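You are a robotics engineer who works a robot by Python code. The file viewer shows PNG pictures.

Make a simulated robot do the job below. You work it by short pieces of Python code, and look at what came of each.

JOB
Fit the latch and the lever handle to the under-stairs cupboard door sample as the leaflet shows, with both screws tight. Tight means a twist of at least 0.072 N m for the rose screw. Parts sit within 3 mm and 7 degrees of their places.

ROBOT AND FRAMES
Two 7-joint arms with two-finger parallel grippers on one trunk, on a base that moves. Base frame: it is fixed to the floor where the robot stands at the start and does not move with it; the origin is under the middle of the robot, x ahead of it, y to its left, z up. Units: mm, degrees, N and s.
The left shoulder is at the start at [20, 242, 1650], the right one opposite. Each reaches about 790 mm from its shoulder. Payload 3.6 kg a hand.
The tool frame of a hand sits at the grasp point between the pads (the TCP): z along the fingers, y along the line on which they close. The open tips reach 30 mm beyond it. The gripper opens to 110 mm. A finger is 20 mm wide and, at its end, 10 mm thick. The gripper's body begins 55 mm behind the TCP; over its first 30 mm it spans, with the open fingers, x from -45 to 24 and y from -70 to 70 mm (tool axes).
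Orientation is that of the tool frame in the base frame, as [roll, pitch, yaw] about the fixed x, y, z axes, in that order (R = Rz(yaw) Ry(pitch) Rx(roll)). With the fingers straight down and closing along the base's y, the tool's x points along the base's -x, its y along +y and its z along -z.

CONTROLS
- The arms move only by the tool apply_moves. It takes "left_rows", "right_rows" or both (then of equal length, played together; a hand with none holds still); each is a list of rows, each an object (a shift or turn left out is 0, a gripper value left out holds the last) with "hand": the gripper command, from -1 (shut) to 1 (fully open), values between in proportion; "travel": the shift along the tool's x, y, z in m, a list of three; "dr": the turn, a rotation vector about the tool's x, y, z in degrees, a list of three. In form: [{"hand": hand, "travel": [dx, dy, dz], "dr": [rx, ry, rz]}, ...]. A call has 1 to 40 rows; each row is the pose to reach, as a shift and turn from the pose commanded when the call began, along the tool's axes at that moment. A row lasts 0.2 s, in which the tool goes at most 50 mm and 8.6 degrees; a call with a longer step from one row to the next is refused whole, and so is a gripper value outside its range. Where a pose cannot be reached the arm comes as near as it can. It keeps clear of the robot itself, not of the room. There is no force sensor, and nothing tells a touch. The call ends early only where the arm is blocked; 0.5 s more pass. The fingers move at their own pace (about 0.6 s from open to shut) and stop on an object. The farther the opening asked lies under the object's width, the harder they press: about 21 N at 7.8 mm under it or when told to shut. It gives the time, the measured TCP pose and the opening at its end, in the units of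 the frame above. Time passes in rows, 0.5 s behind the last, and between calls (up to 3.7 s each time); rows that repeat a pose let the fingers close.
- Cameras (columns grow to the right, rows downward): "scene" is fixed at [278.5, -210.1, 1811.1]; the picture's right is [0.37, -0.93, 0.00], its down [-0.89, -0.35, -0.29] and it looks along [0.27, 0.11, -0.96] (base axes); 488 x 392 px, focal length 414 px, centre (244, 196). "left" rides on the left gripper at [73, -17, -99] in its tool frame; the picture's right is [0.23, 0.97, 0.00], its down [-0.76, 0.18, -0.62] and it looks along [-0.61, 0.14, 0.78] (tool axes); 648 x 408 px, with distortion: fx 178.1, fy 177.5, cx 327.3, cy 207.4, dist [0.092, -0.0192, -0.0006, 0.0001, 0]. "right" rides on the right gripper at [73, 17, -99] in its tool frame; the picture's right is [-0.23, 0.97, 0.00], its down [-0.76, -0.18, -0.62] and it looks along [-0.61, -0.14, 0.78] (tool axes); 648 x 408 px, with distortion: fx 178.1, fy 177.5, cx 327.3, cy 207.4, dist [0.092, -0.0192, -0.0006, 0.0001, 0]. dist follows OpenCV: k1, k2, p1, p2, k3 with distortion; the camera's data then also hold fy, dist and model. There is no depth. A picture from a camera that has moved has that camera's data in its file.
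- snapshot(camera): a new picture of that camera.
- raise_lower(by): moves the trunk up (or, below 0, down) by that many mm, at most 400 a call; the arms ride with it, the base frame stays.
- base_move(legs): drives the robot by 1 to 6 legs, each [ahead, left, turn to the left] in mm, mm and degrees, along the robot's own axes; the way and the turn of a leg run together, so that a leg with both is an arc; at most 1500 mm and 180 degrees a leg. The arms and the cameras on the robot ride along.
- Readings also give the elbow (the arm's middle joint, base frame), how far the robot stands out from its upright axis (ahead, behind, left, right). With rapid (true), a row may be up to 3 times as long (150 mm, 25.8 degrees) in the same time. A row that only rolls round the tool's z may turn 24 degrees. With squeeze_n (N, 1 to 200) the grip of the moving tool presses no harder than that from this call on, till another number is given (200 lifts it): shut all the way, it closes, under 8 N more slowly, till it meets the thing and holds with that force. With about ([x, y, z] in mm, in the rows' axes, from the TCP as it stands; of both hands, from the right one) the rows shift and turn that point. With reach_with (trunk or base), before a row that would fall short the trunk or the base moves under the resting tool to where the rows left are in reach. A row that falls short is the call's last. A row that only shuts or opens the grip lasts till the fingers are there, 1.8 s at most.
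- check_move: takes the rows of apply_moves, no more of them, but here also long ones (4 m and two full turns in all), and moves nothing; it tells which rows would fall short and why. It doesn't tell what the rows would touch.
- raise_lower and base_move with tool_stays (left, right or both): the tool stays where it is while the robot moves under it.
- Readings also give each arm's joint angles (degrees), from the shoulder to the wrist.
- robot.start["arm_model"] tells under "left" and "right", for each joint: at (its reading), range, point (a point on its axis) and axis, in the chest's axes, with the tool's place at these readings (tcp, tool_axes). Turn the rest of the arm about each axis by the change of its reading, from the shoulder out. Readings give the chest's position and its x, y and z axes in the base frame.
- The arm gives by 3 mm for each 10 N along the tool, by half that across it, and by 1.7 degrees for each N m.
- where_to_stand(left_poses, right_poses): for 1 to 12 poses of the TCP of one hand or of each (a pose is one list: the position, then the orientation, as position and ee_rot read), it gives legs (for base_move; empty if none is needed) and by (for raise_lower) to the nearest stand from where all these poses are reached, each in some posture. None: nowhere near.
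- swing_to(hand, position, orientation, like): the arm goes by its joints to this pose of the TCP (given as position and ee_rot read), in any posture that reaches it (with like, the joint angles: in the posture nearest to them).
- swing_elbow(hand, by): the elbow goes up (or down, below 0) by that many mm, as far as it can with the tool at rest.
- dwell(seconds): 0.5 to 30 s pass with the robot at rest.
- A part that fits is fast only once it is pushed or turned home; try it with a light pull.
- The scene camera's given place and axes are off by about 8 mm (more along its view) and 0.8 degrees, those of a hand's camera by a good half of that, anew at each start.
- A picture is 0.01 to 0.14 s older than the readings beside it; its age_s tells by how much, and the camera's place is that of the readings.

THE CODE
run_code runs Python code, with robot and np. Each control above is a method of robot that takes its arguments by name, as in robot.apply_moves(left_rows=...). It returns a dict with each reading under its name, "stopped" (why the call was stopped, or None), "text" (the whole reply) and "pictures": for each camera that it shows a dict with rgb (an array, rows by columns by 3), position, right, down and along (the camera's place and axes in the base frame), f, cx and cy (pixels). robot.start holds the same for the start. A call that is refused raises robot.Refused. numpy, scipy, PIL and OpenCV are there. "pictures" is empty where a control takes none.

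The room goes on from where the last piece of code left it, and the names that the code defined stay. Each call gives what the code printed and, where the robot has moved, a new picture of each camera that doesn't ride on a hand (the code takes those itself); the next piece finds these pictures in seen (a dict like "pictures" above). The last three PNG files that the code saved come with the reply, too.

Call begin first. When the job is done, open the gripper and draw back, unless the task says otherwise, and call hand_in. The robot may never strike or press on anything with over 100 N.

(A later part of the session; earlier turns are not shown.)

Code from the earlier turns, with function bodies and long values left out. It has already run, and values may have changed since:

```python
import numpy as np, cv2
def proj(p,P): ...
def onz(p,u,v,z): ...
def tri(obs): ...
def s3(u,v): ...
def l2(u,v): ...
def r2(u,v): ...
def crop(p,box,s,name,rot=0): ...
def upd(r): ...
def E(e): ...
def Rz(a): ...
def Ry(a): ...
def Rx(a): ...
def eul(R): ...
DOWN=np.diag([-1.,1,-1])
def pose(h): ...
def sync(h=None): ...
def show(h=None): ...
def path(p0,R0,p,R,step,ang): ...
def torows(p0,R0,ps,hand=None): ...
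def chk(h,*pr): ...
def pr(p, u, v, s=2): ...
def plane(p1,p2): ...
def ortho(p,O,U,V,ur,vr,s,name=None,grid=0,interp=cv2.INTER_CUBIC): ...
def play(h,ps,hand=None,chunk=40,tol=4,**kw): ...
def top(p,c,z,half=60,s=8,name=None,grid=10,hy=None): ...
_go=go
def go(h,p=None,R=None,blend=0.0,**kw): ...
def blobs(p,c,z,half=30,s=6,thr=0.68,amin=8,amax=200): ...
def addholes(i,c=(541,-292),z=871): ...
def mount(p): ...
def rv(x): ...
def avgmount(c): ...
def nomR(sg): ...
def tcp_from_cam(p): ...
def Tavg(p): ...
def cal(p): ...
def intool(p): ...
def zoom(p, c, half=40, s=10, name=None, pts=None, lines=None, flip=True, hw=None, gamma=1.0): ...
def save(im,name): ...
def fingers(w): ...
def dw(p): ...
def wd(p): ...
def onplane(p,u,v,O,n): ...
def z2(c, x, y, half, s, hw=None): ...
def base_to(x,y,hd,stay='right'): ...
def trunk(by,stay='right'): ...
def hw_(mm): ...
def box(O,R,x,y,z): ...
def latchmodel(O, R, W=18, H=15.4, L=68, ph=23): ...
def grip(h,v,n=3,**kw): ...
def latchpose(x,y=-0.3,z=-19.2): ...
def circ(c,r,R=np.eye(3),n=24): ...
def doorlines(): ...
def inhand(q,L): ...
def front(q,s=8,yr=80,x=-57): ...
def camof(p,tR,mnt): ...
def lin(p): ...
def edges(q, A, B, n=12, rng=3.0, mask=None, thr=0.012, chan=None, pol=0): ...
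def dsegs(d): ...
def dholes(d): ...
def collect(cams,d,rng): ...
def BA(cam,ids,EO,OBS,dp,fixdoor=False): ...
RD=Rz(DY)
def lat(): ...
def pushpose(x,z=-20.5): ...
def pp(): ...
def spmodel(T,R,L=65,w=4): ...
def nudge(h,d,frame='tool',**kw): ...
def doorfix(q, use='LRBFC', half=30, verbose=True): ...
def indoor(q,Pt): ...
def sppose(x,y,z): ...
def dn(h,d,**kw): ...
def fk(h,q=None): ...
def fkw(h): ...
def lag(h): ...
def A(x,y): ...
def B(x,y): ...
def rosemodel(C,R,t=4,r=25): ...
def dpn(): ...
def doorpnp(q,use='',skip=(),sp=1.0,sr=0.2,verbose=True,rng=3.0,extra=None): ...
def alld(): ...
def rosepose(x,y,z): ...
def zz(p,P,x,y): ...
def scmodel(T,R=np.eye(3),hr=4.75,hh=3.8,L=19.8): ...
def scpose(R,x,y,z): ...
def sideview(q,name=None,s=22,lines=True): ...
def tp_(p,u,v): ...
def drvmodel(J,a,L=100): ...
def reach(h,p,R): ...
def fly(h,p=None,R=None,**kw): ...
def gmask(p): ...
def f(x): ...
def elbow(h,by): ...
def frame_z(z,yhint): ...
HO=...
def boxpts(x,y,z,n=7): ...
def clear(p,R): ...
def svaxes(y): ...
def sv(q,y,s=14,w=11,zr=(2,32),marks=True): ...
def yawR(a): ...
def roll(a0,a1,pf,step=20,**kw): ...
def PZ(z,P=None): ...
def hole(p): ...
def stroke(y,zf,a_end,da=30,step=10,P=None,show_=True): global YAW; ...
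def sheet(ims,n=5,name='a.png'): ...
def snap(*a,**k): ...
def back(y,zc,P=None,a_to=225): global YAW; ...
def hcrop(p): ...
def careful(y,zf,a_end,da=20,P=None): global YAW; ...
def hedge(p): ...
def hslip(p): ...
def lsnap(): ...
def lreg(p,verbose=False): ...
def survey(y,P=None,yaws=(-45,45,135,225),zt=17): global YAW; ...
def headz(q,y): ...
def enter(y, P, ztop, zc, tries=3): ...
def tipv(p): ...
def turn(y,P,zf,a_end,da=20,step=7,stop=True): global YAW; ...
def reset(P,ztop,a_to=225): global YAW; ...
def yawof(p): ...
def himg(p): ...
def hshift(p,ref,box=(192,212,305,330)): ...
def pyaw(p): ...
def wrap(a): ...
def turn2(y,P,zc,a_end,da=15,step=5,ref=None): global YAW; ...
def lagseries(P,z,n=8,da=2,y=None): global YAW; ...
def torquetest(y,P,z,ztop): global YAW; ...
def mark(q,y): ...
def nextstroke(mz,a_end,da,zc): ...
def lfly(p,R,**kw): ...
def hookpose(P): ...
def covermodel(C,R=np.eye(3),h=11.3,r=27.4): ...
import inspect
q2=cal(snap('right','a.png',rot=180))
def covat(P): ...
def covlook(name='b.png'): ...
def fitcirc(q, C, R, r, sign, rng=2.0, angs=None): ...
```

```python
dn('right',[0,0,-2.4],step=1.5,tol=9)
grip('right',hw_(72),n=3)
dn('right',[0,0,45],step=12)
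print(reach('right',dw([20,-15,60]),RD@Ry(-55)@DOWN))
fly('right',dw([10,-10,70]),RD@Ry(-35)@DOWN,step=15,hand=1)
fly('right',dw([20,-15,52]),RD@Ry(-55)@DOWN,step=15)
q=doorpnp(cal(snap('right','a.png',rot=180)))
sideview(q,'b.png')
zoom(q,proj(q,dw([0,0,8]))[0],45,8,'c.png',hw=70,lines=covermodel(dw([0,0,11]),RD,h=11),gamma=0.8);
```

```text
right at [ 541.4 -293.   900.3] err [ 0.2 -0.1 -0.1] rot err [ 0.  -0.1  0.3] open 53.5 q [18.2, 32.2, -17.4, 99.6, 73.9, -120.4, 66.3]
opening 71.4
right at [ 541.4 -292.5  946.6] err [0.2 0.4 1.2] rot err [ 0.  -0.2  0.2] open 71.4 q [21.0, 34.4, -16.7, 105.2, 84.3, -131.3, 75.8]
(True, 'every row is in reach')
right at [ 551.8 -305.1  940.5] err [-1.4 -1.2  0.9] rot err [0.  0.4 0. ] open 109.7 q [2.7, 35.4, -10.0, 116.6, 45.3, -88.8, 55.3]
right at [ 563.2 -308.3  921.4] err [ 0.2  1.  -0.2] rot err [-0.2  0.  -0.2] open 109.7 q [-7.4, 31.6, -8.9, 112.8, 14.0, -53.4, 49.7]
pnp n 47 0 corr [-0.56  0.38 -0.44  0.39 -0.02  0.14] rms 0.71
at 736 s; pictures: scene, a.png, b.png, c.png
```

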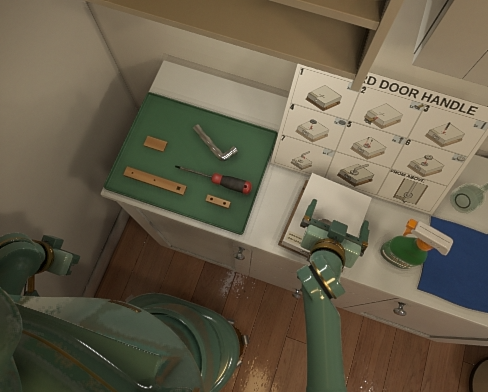

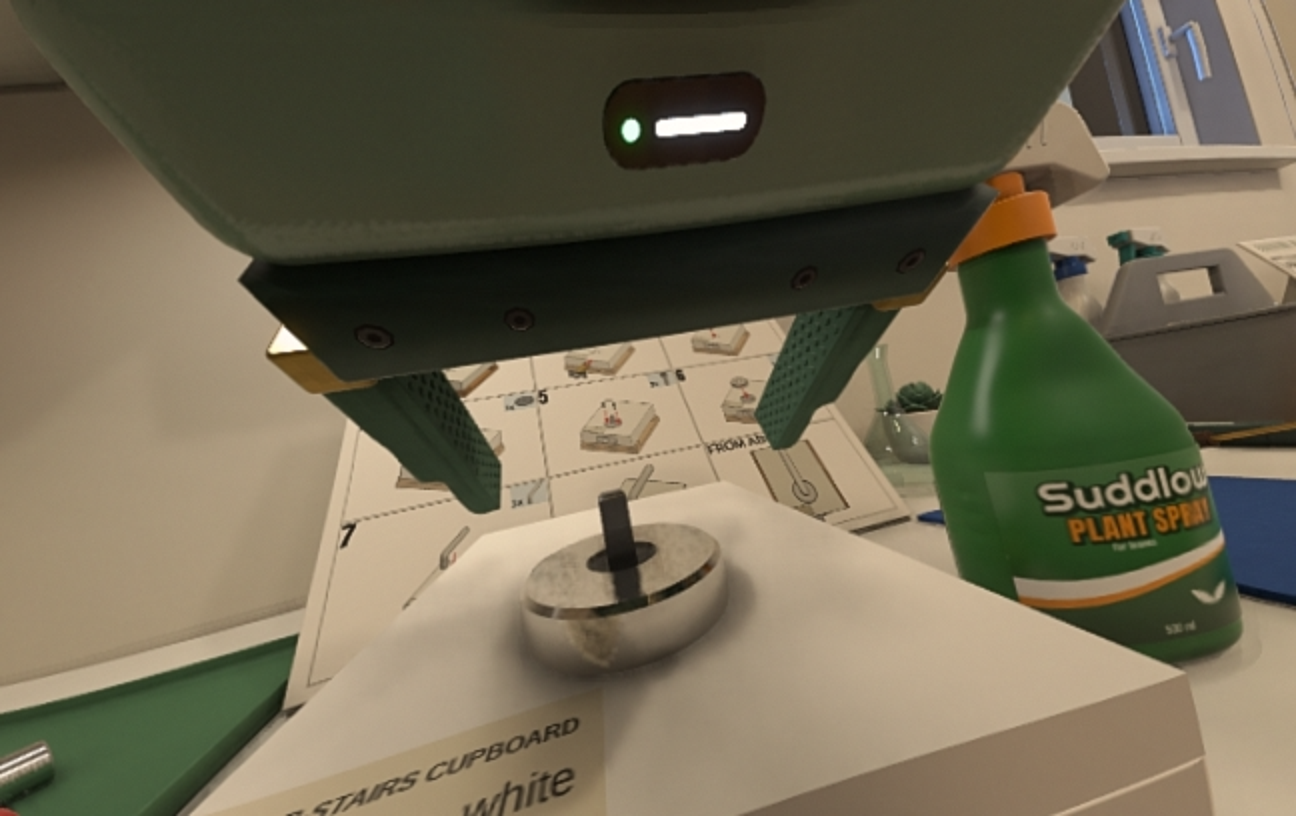

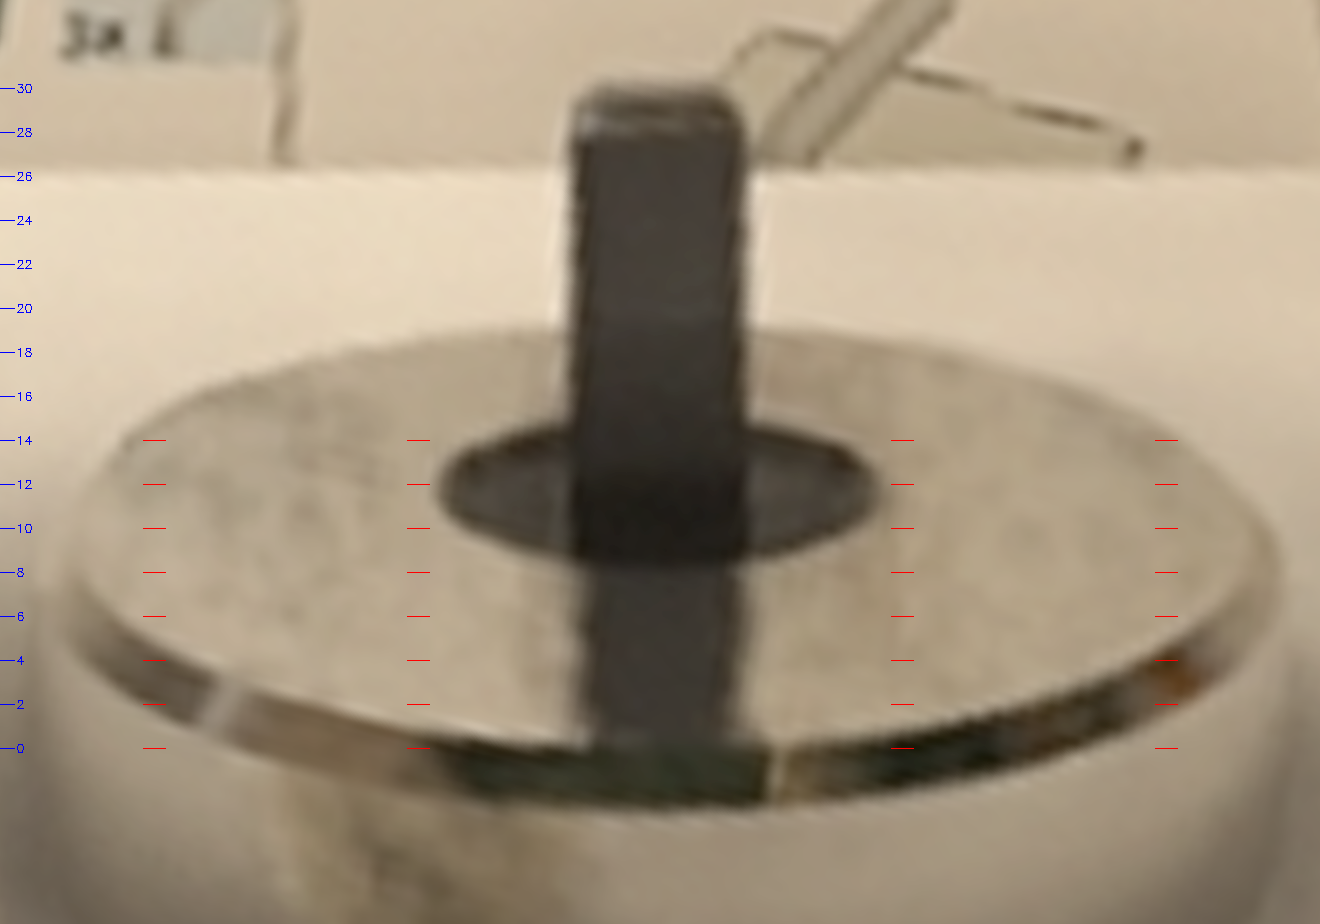

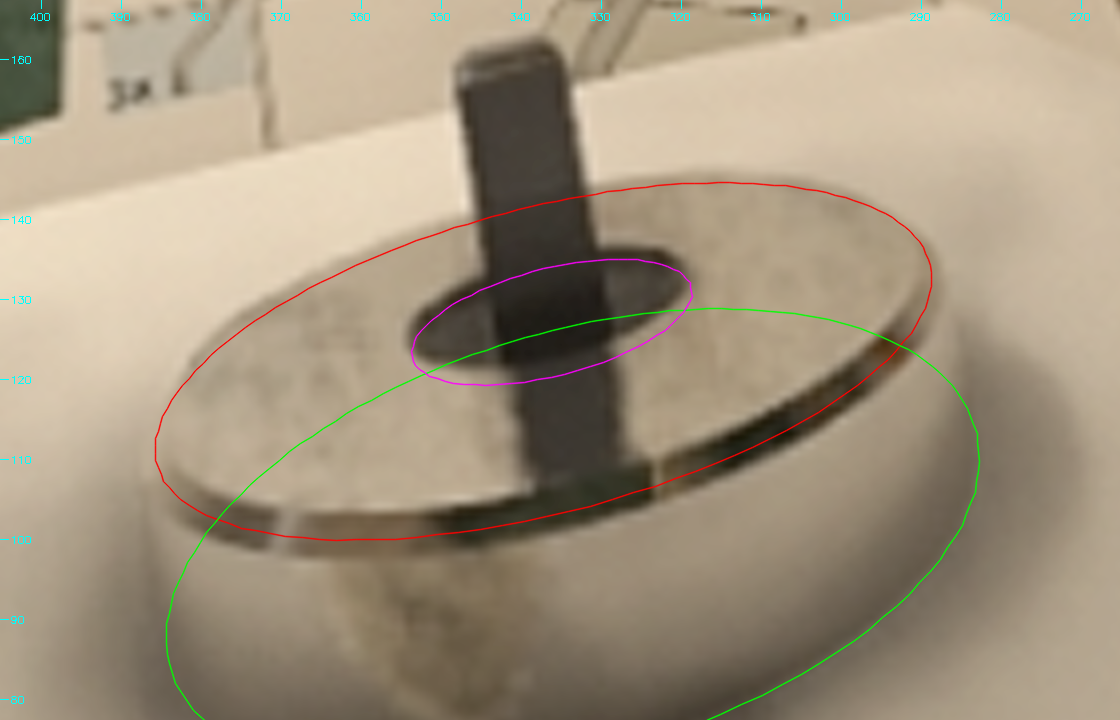

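```python
fly('right',dw([-20,0,110]),RD@Ry(-35)@DOWN,step=20)
for k,v in HO.items():print(k,v[0],eul(v[1]),v[1].round(2).tolist())
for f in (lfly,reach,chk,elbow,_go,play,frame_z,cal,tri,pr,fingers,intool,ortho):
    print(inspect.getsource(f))
am=robot.start['arm_model']
print(am['left'])
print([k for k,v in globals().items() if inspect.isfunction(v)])
```

```text
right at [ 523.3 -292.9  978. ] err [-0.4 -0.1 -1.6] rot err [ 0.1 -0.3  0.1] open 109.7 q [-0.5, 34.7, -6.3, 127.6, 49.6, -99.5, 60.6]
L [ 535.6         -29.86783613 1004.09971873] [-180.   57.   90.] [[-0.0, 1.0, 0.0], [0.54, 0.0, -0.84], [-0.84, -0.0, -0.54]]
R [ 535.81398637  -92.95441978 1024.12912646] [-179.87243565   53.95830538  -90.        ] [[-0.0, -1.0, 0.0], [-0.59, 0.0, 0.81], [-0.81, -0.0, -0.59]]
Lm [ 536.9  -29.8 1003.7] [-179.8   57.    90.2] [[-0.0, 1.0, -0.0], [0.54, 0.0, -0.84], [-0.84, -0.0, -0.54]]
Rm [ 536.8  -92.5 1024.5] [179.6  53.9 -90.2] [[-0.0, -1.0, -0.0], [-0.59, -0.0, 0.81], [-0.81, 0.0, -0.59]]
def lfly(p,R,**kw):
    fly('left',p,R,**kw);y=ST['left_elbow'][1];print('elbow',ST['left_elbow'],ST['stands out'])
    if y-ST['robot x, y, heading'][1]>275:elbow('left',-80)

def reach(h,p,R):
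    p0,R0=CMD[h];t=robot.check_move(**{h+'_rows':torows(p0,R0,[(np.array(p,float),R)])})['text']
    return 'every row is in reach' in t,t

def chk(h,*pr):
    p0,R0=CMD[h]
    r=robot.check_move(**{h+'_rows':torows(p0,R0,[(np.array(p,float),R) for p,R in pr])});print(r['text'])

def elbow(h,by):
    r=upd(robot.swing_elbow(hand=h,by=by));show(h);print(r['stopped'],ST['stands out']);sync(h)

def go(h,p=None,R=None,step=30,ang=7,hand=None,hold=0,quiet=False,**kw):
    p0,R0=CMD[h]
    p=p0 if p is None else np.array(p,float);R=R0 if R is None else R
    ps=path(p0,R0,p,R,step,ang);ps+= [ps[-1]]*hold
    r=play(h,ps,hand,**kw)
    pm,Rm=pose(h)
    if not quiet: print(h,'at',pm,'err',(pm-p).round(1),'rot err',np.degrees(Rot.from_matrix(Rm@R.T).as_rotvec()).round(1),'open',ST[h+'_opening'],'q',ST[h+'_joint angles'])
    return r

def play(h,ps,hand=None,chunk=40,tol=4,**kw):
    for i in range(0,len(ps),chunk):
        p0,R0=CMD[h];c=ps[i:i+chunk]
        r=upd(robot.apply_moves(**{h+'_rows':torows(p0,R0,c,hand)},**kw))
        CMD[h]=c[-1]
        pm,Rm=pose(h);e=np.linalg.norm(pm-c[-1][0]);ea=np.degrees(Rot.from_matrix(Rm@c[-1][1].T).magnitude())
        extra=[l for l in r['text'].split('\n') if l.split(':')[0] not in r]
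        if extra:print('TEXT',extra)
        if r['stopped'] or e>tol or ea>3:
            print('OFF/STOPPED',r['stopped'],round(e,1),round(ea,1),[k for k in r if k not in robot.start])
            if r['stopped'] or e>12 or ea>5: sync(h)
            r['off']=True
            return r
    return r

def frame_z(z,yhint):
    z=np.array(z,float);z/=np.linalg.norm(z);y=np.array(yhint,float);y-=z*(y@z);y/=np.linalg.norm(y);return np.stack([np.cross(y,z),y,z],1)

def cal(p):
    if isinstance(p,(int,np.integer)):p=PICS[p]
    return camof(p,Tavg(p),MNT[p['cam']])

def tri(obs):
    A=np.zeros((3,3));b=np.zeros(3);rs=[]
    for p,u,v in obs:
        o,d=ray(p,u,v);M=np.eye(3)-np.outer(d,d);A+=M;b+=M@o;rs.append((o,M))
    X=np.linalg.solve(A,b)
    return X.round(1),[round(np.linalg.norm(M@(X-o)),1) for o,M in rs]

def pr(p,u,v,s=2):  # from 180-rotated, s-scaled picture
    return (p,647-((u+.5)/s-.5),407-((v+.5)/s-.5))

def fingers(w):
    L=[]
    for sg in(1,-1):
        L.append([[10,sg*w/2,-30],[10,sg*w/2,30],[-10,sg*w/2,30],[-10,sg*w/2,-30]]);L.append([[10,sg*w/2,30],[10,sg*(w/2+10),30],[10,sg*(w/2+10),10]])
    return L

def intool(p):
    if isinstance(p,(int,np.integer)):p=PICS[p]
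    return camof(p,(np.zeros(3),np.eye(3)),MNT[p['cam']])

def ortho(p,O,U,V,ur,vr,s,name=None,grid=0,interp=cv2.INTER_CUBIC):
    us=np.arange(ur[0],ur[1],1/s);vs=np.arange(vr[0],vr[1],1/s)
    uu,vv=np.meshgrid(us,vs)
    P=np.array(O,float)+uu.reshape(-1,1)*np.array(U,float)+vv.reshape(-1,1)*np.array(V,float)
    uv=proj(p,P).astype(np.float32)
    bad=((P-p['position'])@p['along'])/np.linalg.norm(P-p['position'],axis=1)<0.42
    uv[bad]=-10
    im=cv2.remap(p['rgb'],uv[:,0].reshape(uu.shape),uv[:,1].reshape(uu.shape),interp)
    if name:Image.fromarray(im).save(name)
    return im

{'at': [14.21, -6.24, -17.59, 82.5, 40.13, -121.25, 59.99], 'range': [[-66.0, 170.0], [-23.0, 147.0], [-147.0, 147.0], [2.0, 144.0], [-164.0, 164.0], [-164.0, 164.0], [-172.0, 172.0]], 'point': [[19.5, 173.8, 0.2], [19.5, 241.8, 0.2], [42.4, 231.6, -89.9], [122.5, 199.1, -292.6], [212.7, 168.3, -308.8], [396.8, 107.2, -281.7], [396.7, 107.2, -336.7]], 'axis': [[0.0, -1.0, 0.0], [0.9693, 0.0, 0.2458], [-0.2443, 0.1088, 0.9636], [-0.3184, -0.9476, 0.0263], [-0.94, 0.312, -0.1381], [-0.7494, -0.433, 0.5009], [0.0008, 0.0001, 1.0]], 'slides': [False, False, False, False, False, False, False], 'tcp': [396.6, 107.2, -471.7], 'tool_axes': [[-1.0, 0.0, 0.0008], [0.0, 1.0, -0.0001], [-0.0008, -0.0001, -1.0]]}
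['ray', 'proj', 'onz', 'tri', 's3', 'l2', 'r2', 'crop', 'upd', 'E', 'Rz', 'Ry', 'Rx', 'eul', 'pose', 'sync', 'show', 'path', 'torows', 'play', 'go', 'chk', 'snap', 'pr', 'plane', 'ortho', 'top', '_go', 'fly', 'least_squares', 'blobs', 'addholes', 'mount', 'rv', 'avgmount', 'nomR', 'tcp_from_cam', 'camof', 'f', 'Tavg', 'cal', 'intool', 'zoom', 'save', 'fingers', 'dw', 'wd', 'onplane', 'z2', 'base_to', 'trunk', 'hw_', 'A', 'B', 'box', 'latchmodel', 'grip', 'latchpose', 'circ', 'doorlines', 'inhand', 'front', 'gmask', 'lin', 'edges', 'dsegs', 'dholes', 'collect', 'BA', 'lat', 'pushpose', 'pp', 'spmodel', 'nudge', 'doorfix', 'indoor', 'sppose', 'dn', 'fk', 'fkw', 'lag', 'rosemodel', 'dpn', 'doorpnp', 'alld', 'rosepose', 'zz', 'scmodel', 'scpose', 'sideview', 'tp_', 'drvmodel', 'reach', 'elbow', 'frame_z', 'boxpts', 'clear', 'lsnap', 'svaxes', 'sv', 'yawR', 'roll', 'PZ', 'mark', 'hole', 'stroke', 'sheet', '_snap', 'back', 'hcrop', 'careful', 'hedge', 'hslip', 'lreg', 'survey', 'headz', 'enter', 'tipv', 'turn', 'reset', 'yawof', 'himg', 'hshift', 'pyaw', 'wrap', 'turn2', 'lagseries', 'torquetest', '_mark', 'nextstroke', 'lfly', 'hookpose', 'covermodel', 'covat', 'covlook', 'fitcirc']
at 738 s; pictures: scene
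```

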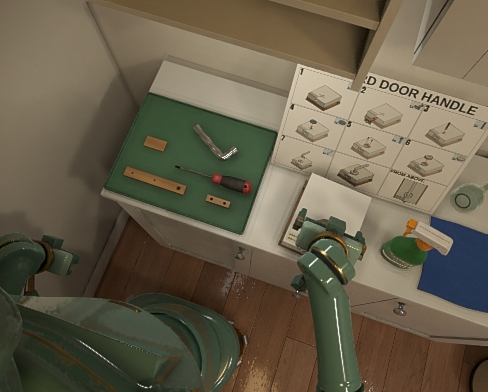

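```python
base_to(110,-75,-8)
lfly([400,130,900],DOWN,step=30,hand=hw_(45))
lfly([500,100,930],Rz(-30)@DOWN,step=30)
show()
```

```text
base None [106.5, -74.7, -8.0] [473.0, 288.0, 301.0, 386.0] chest [128.8, -82.5, 1302.6]
left [333.5, 127.2, 825.7] [-179.8, 10.0, 172.2] open 29.9 q [-34.1, -7.1, 2.8, 128.5, 26.7, -96.5, 22.5] elb [12.0, 140.8, 1040.6]
right [523.4, -292.5, 978.2] [-179.9, 35.0, 177.8] open 109.7 q [13.9, 16.6, -27.6, 121.7, 40.6, -110.4, 63.0] elb [185.3, -411.6, 1008.5]
left at [399.2 131.4 898.6] err [-0.8  1.4 -1.4] rot err [0.1 0.1 0.1] open 45.0 q [-2.9, 39.7, -25.5, 130.3, 78.2, -128.0, 96.5]
elbow [206.6, 344.1, 1051.3] [473.0, 288.0, 506.0, 386.0]
left [399.0, 130.7, 897.4] [-179.8, -0.4, -180.0] open 45.0 q [-11.6, 8.3, -3.3, 130.1, 71.5, -151.9, 79.9] elb [137.5, 205.4, 995.8]
None [474.0, 288.0, 338.0, 386.0]
left at [500.6 100.7 931.6] err [0.6 0.7 1.6] rot err [ 0.4 -0.6  0.1] open 45.0 q [13.4, 20.8, -18.4, 115.9, 93.5, -157.8, 74.3]
elbow [273.5, 247.0, 1015.7] [474.0, 288.0, 411.0, 386.0]
left [500.8, 100.6, 931.2] [179.5, 0.2, 150.0] open 45.0 q [12.2, 17.2, -15.3, 115.8, 94.4, -163.3, 75.0] elb [264.0, 231.2, 1011.2]
None [474.0, 288.0, 391.0, 386.0]
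left [500.8, 100.6, 931.2] [179.5, 0.2, 150.0] open 45.0 q [12.2, 17.2, -15.3, 115.8, 94.4, -163.3, 75.0] elb [264.0, 231.2, 1011.2]
right [524.9, -292.2, 980.7] [180.0, 34.9, 177.9] open 109.7 q [13.9, 16.6, -27.6, 121.6, 40.6, -110.4, 63.0] elb [185.3, -411.6, 1008.5]
at 747 s; pictures: scene
```

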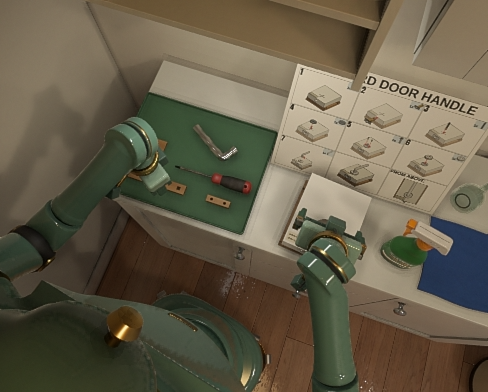

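```python
Lc=np.array([648,-2,813.]);la=np.array([53,103,0.]);la/=np.linalg.norm(la);lw=np.array([0,0,-1.]);ln=np.cross(lw,la)
def RLof(a,n,phi=10):
    w=np.cross(a,n);return frame_z(np.cos(np.radians(phi))*w-np.sin(np.radians(phi))*a,n)
RL=RLof(la,ln);print(eul(RL))
GL=Lc+60*la-RL[:,2]*24
print(GL,reach('left',GL,RL),reach('left',GL+[0,0,60],RL))
print(robot.where_to_stand(left_poses=[list(GL)+list(eul(RL)),list(GL+[0,0,60])+list(eul(RL))])['text'])
```

```text
[180.          10.          62.77132082]
[677.35942028  55.05698658 836.63538607] (True, 'every row is in reach') (True, 'every row is in reach')
legs: []
by: -200.0
at 747 s; pictures: scene
```

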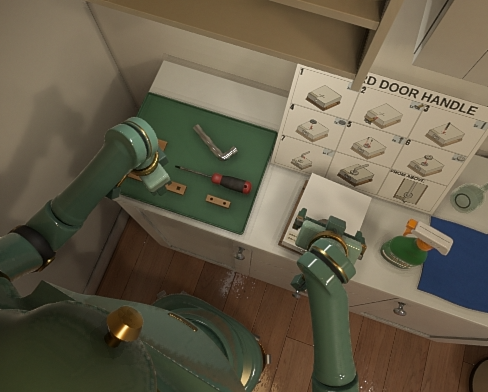

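```python
lfly([580,80,925],Rz(-60)@DOWN,step=30)
base_to(135,-75,-13)
lfly([640,20,910],Rz(-85)@DOWN,step=30)
v1=cal(snap('left','a.png',rot=180))
lfly(GL+[0,0,55],RL,step=30)
v2=cal(snap('left','b.png',rot=180))
i1=top(v1,[675,40],813,60,6,hy=85);i2=top(v2,[675,40],813,60,6,hy=85)
save(np.vstack([i1,i2]),'c.png')
```

```text
left at [579.2  79.5 924.8] err [-0.8 -0.5 -0.2] rot err [0.1 0.1 0.1] open 45.0 q [27.9, 19.1, -24.0, 95.9, 83.6, -142.3, 29.9]
elbow [340.7, 226.7, 1040.2] [506.0, 288.0, 403.0, 386.0]
left [579.3, 79.7, 925.3] [-179.8, 0.0, 120.2] open 45.0 q [24.6, 9.0, -12.5, 96.0, 77.7, -152.1, 26.2] elb [323.9, 179.5, 1023.8]
None [506.0, 288.0, 343.0, 386.0]
base None [133.5, -82.5, -12.8] [505.0, 290.0, 344.0, 373.0] chest [157.0, -83.2, 1303.1]
left [619.6, 38.3, 926.8] [-179.9, -0.1, 115.1] open 45.0 q [24.6, 9.0, -12.7, 96.0, 77.6, -152.1, 26.3] elb [374.3, 160.7, 1024.9]
right [522.4, -291.1, 979.6] [-179.8, 35.0, 177.9] open 109.7 q [13.4, 14.6, -31.6, 123.0, 39.6, -111.1, 61.9] elb [181.2, -404.0, 1003.8]
left at [640.8  20.6 909.6] err [ 0.8  0.6 -0.4] rot err [-0.   0.1  0. ] open 45.0 q [29.5, 11.5, -19.8, 87.4, 72.0, -138.1, 0.0]
elbow [397.8, 163.9, 1037.9] [532.0, 290.0, 360.0, 373.0]
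left at [677.4  54.3 890.9] err [ 0.  -0.8 -0.7] rot err [-0.  -0.4  0.1] open 45.0 q [34.8, 18.1, -18.7, 73.5, 77.5, -122.8, -48.2]
elbow [423.1, 192.7, 1061.1] [566.0, 290.0, 396.0, 373.0]
left [677.6, 54.4, 890.5] [179.8, 10.1, 62.8] open 45.0 q [33.6, 13.4, -11.4, 73.3, 72.9, -127.3, -50.2] elb [416.7, 175.3, 1052.0]
None [567.0, 290.0, 369.0, 373.0]
at 754 s; pictures: scene, a.png, b.png, c.png
```

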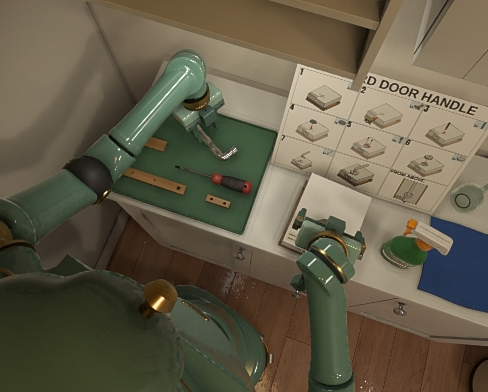

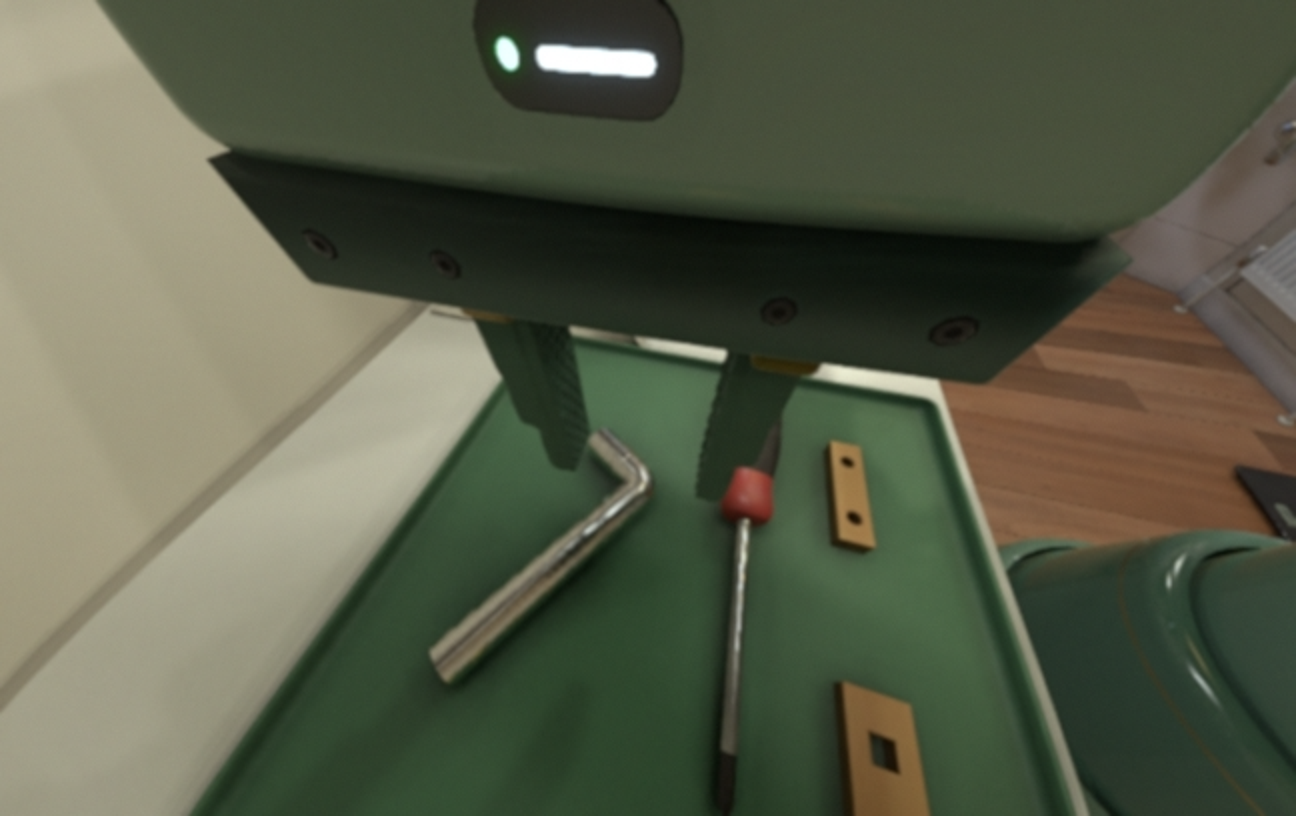

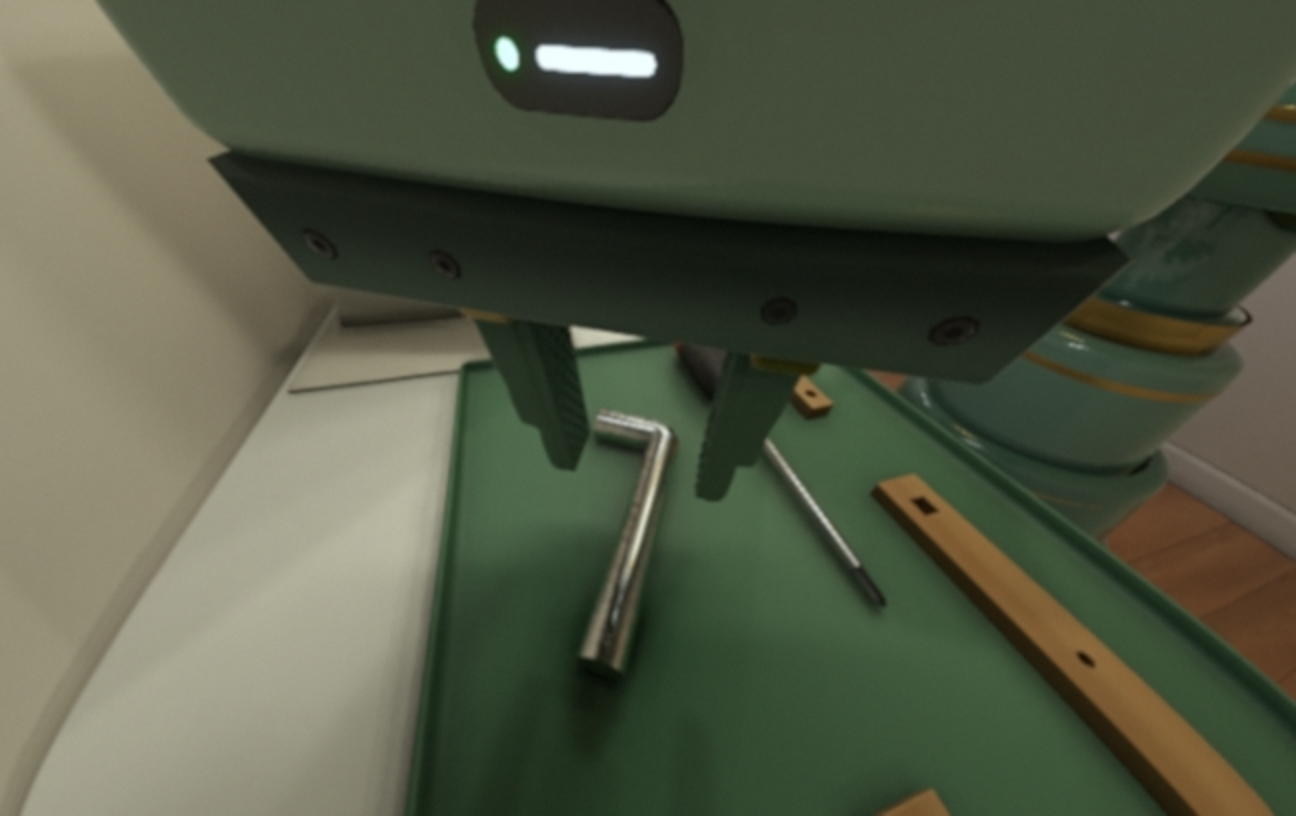

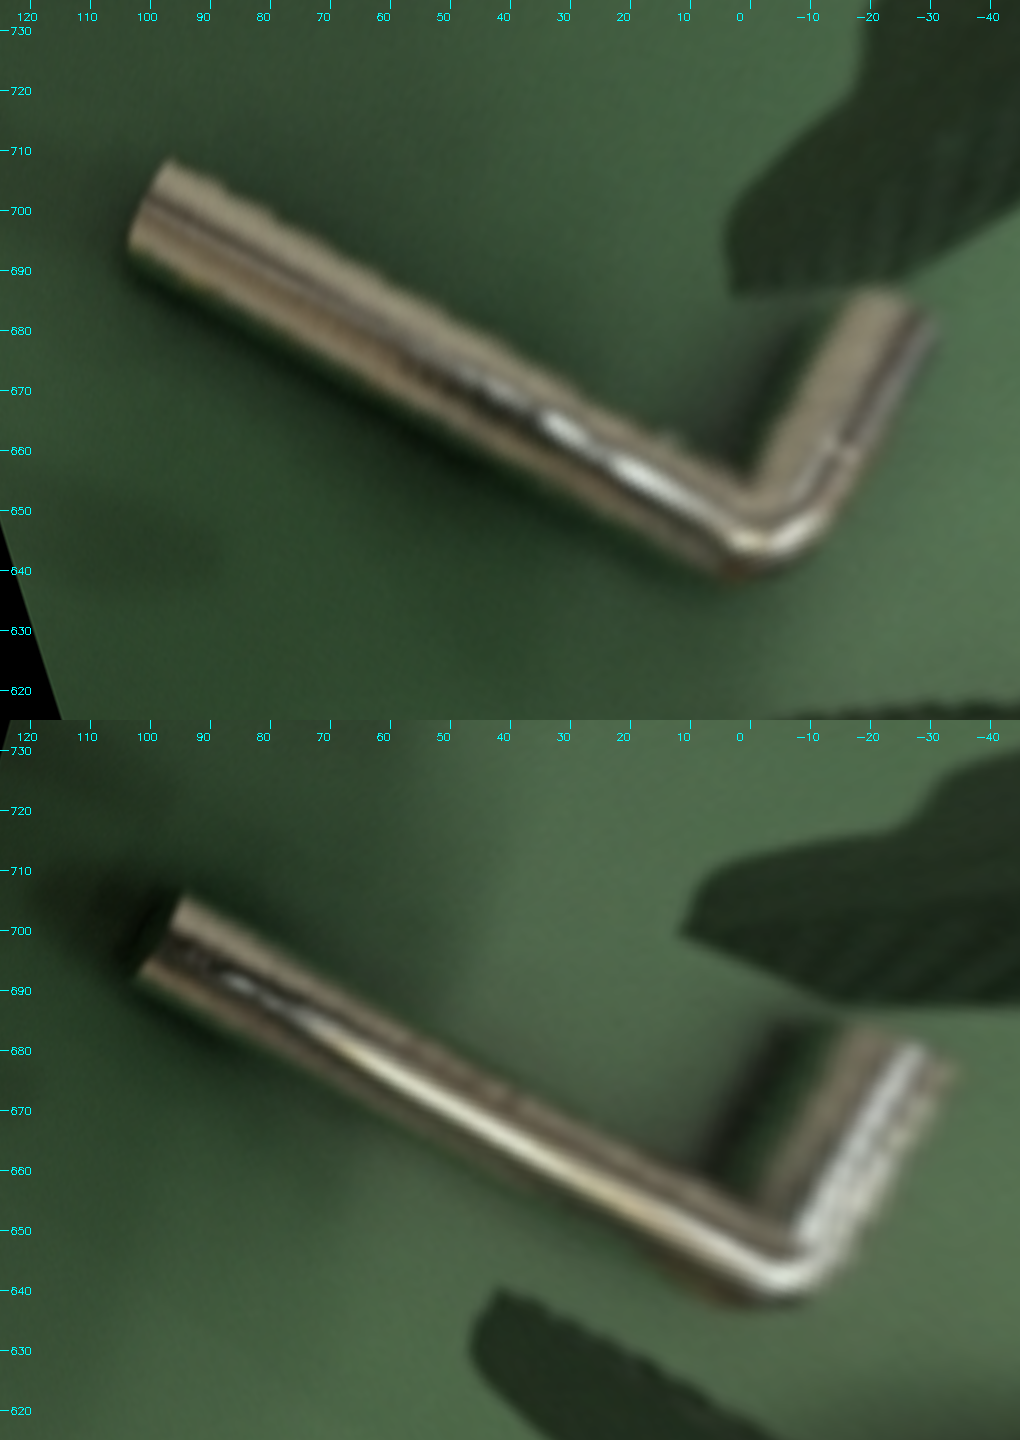

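```python
LV=dict(La=116,Ln=41,r=9.0,rb=10)
def leverpath(C,a,n):
    rb=LV['rb'];P=[C+a*LV['La'],C+a*rb]+[C+(a+n)*rb-rb*(n*np.cos(t)+a*np.sin(t)) for t in np.linspace(0,np.pi/2,9)[1:]]+[C+n*LV['Ln']]
    T=[-a,-a]+[n*np.sin(t)-a*np.cos(t) for t in np.linspace(0,np.pi/2,9)[1:]]+[n]
    return np.array(P),np.array(T)
def levermodel(q,C,a,n):
    P,T=leverpath(C,a,n);o=q['position'];r=LV['r'];S=[[],[]]
    for p,t in zip(P,T):
        v=o-p;v=v-t*(v@t);d=np.linalg.norm(v);v/=d;s=np.cross(t,v);c=r/d
        for k,sg in enumerate((1,-1)):S[k].append(p+r*(c*v+sg*np.sqrt(1-c*c)*s))
    w=np.cross(a,n)
    return [S[0],circ(P[0],r,np.stack([n,w,a],1)),circ(P[-1],r,np.stack([w,a,n],1)),[C,C+0.01*a],S[1]]
def lz(q,C,a,n,name=None,half=80,hw=90,s=5,gamma=0.75,at=None):
    return zoom(q,proj(q,C+a*55+n*10 if at is None else at)[0],half,s,name,hw=hw,gamma=gamma,lines=levermodel(q,C,a,n))
save(np.hstack([lz(v1,Lc,la,ln,hw=70),lz(v2,Lc,la,ln,hw=50)]),'a.png')
lz(q2,Lc,la,ln,'b.png',hw=110,half=70)
```

```text
at 754 s; pictures: a.png, b.png
```

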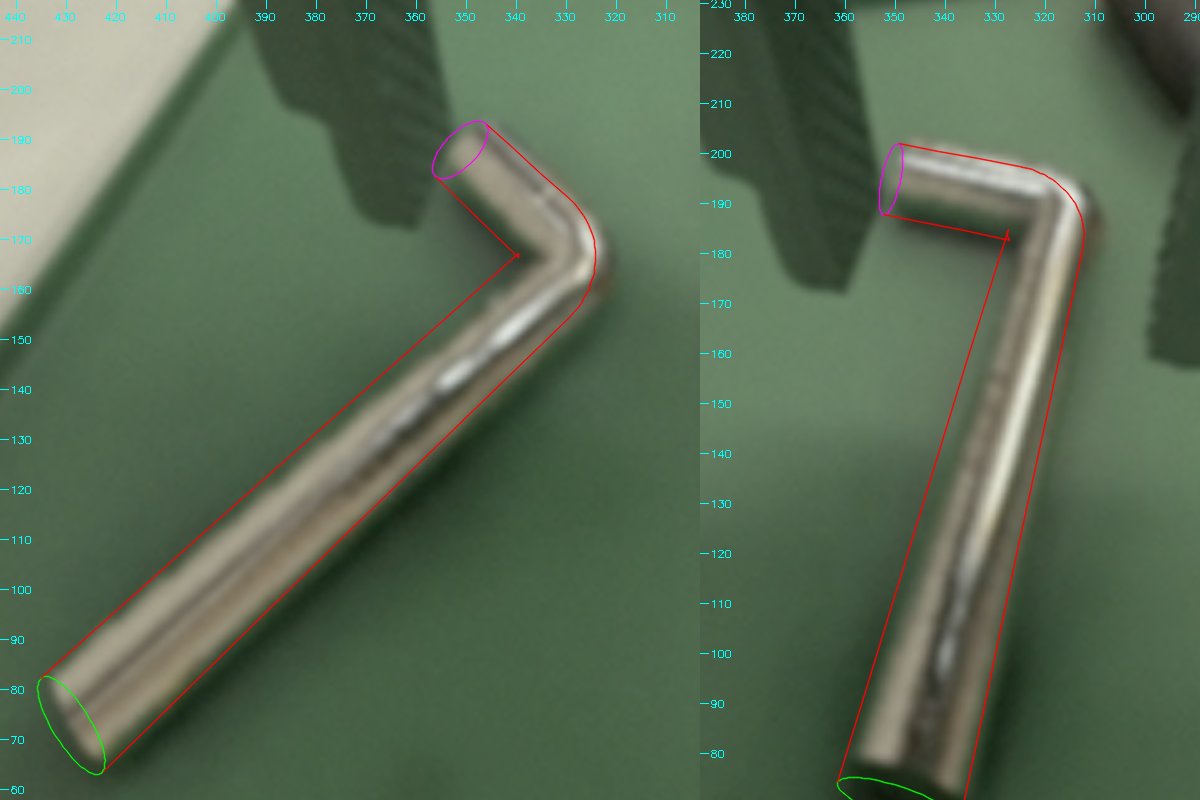

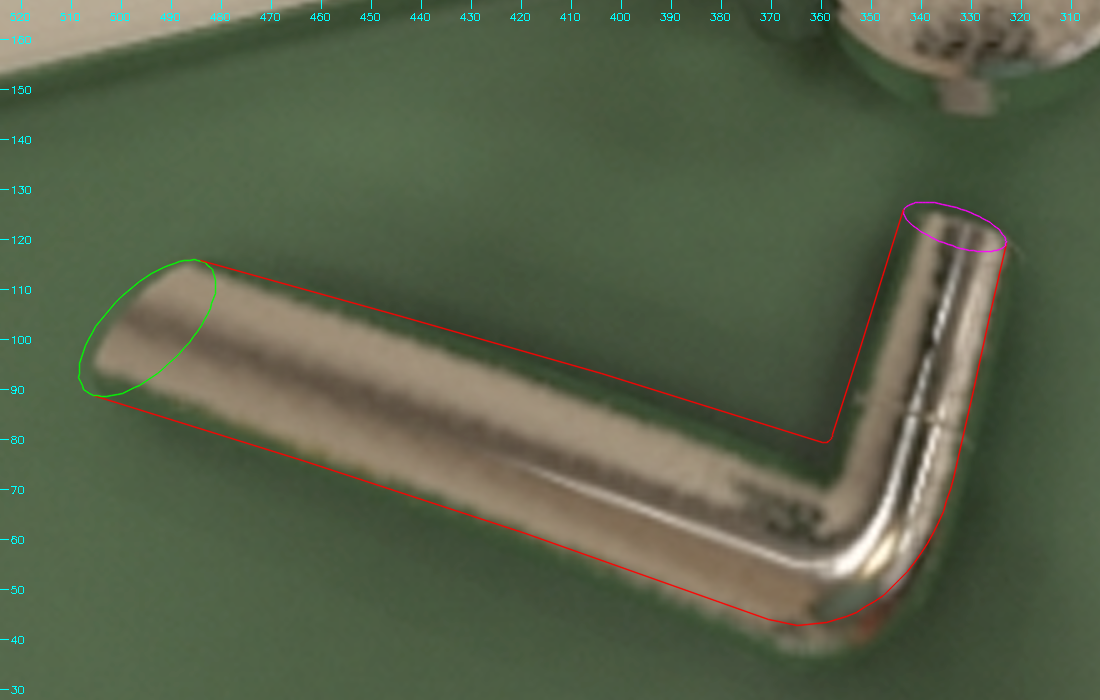

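```python
Lc=np.array([645.8,-2.5,813.]);la=np.array([700.3,100.2,813])-Lc;LV.update(La=np.linalg.norm(la),Ln=42.5,r=9.25,rb=11);la/=np.linalg.norm(la);ln=np.cross(lw,la);print(LV,la)
RL=RLof(la,ln)
GL=Lc+60*la-RL[:,2]*23
print('tip corner z',(GL+RL@[10,0,30])[2],(GL+RL@[-10,0,30])[2])
fly('left',GL-RL[:,2]*20,RL,step=12)
v3=cal(snap('left','a.png',rot=180))
save(np.hstack([lz(v1,Lc,la,ln,hw=65),lz(v3,Lc,la,ln,hw=50)]),'b.png')
lz(q2,Lc,la,ln,'c.png',hw=110,half=70);show()
```

```text
{'La': np.float64(116.26495602717098), 'Ln': 42.5, 'r': 9.25, 'rb': 11} [0.4687569  0.88332722 0.        ]
tip corner z 804.3698639522453 807.842827505584
left at [677.8  58.7 856.6] err [0.4 1.6 1.3] rot err [ 0.3  0.4 -0.3] open 45.0 q [33.6, 13.6, -13.4, 66.6, 67.6, -117.8, -58.3]
left [677.8, 58.7, 856.6] [-179.5, 9.9, 61.8] open 45.0 q [33.6, 13.6, -13.4, 66.6, 67.6, -117.8, -58.3] elb [416.7, 175.3, 1052.0]
right [524.9, -291.9, 978.3] [-179.8, 35.0, 177.9] open 109.7 q [13.4, 14.6, -31.5, 123.1, 39.6, -111.2, 61.9] elb [182.2, -398.9, 1003.2]
at 755 s; pictures: scene, a.png, b.png, c.png
```

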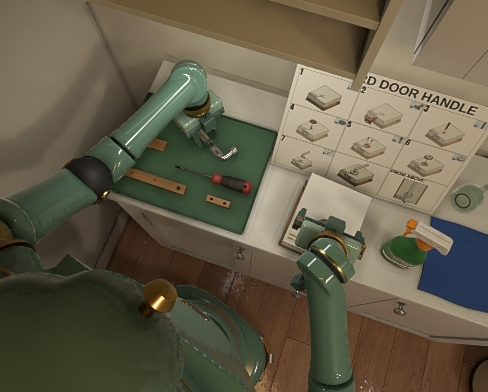

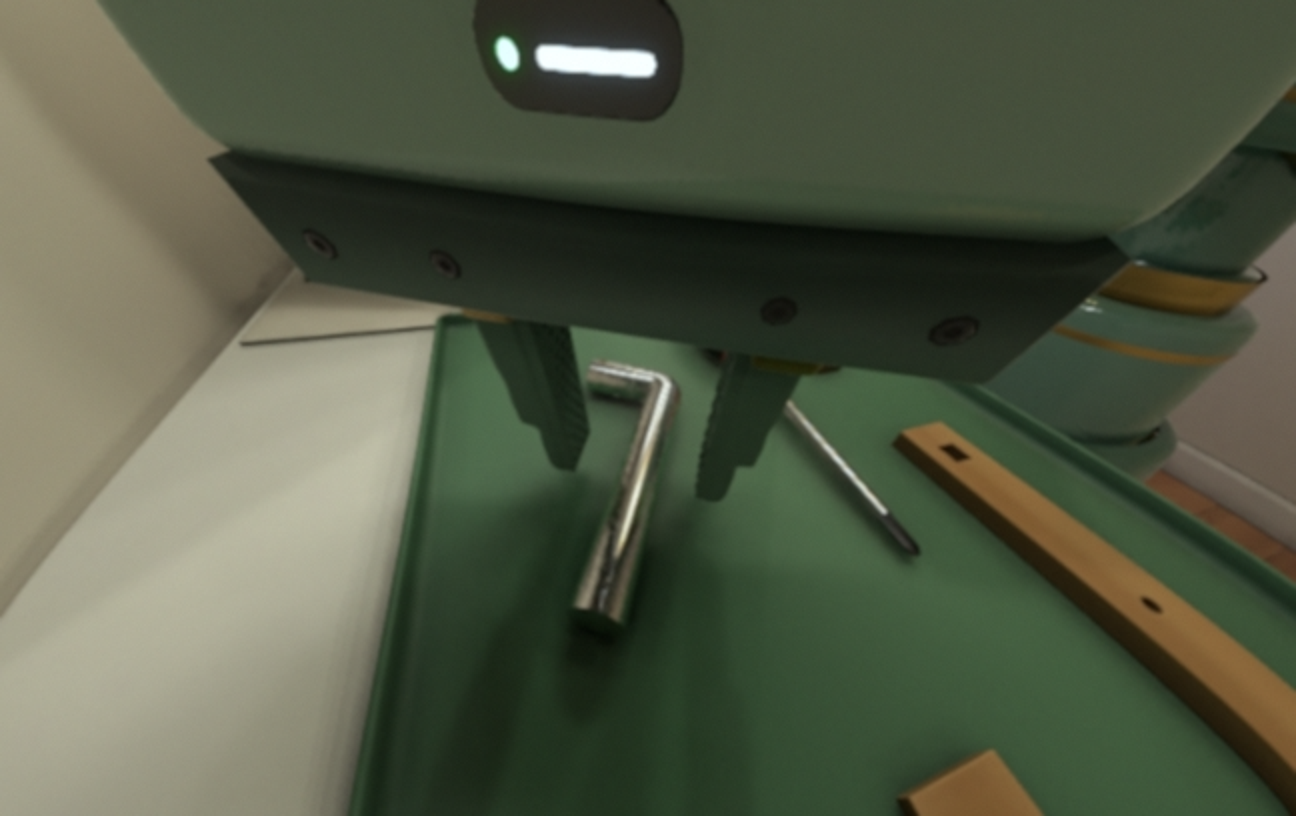

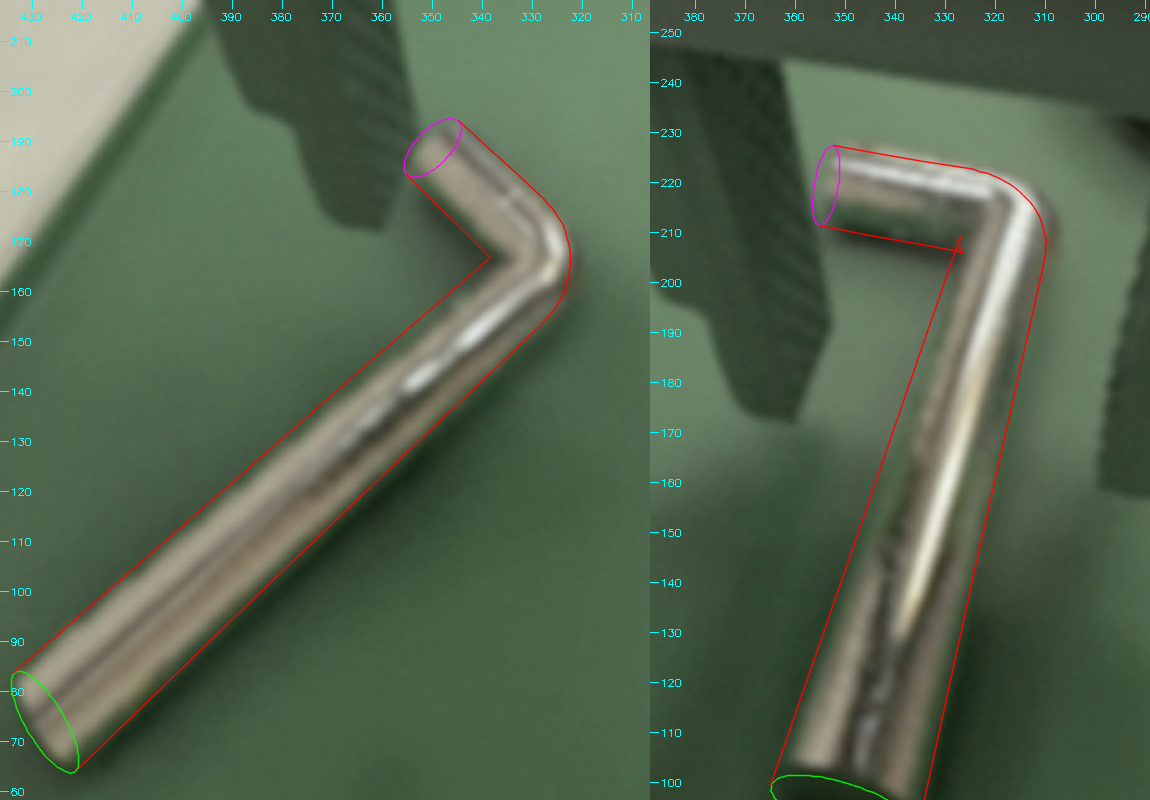

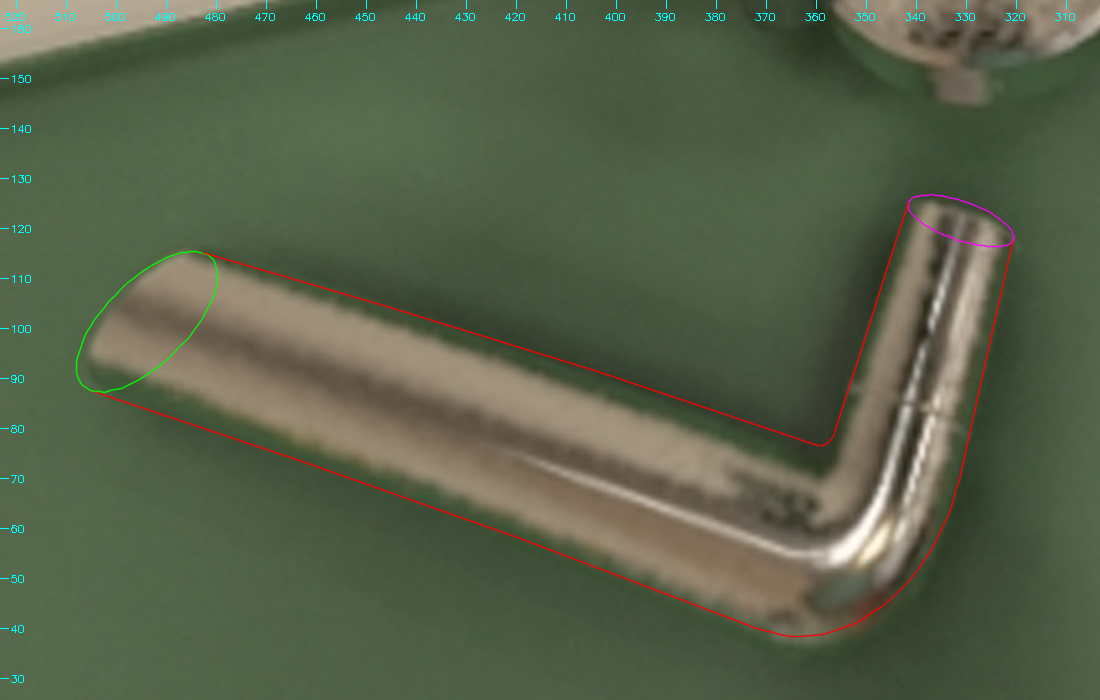

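```python
GL=Lc+59*la-RL[:,2]*24.2-0.5*ln
go('left',GL,RL,step=5,hand=hw_(34))
v4=cal(snap('left'))
grip('left',-1,n=4);show('left')
v5=cal(snap('left'))
t,R=v5['tcp'];LinL=(R.T@(Lc-t),R.T@la,R.T@ln);print(LinL)
nudge('left',[0,0,15],'w',step=3)
v6=cal(snap('left','a.png',rot=180))
def inw(q,L):t,R=q['tcp'];return t+R@L[0],R@L[1],R@L[2]
save(np.hstack([lz(v4,Lc,la,ln,hw=40),lz(v5,Lc,la,ln,hw=40),lz(v6,*inw(v6,LinL),hw=40)]),'b.png')
```

```text
left at [675.1  55.3 837.6] err [0.1 1.7 0.8] rot err [ 0.3  0.4 -0.3] open 33.7 q [33.4, 13.1, -14.7, 63.4, 64.9, -112.5, -61.5]
opening 18.1
left [675.2, 55.1, 837.7] [-179.5, 9.9, 61.8] open 18.1 q [33.5, 13.1, -14.7, 63.3, 64.9, -112.6, -61.5] elb [415.8, 172.3, 1051.4]
(array([-59.6908586 ,   1.27864673,  34.99150762]), array([ 0.98535597, -0.00520628, -0.17043036]), array([ 0.00370244,  0.99995137, -0.0091404 ]))
left at [675.3  54.4 853. ] err [0.3 0.8 1.2] rot err [ 0.5  0.2 -0.2] open 18.1 q [33.4, 13.3, -14.0, 66.5, 67.0, -116.9, -58.3]
at 759 s; pictures: scene, a.png, b.png
```

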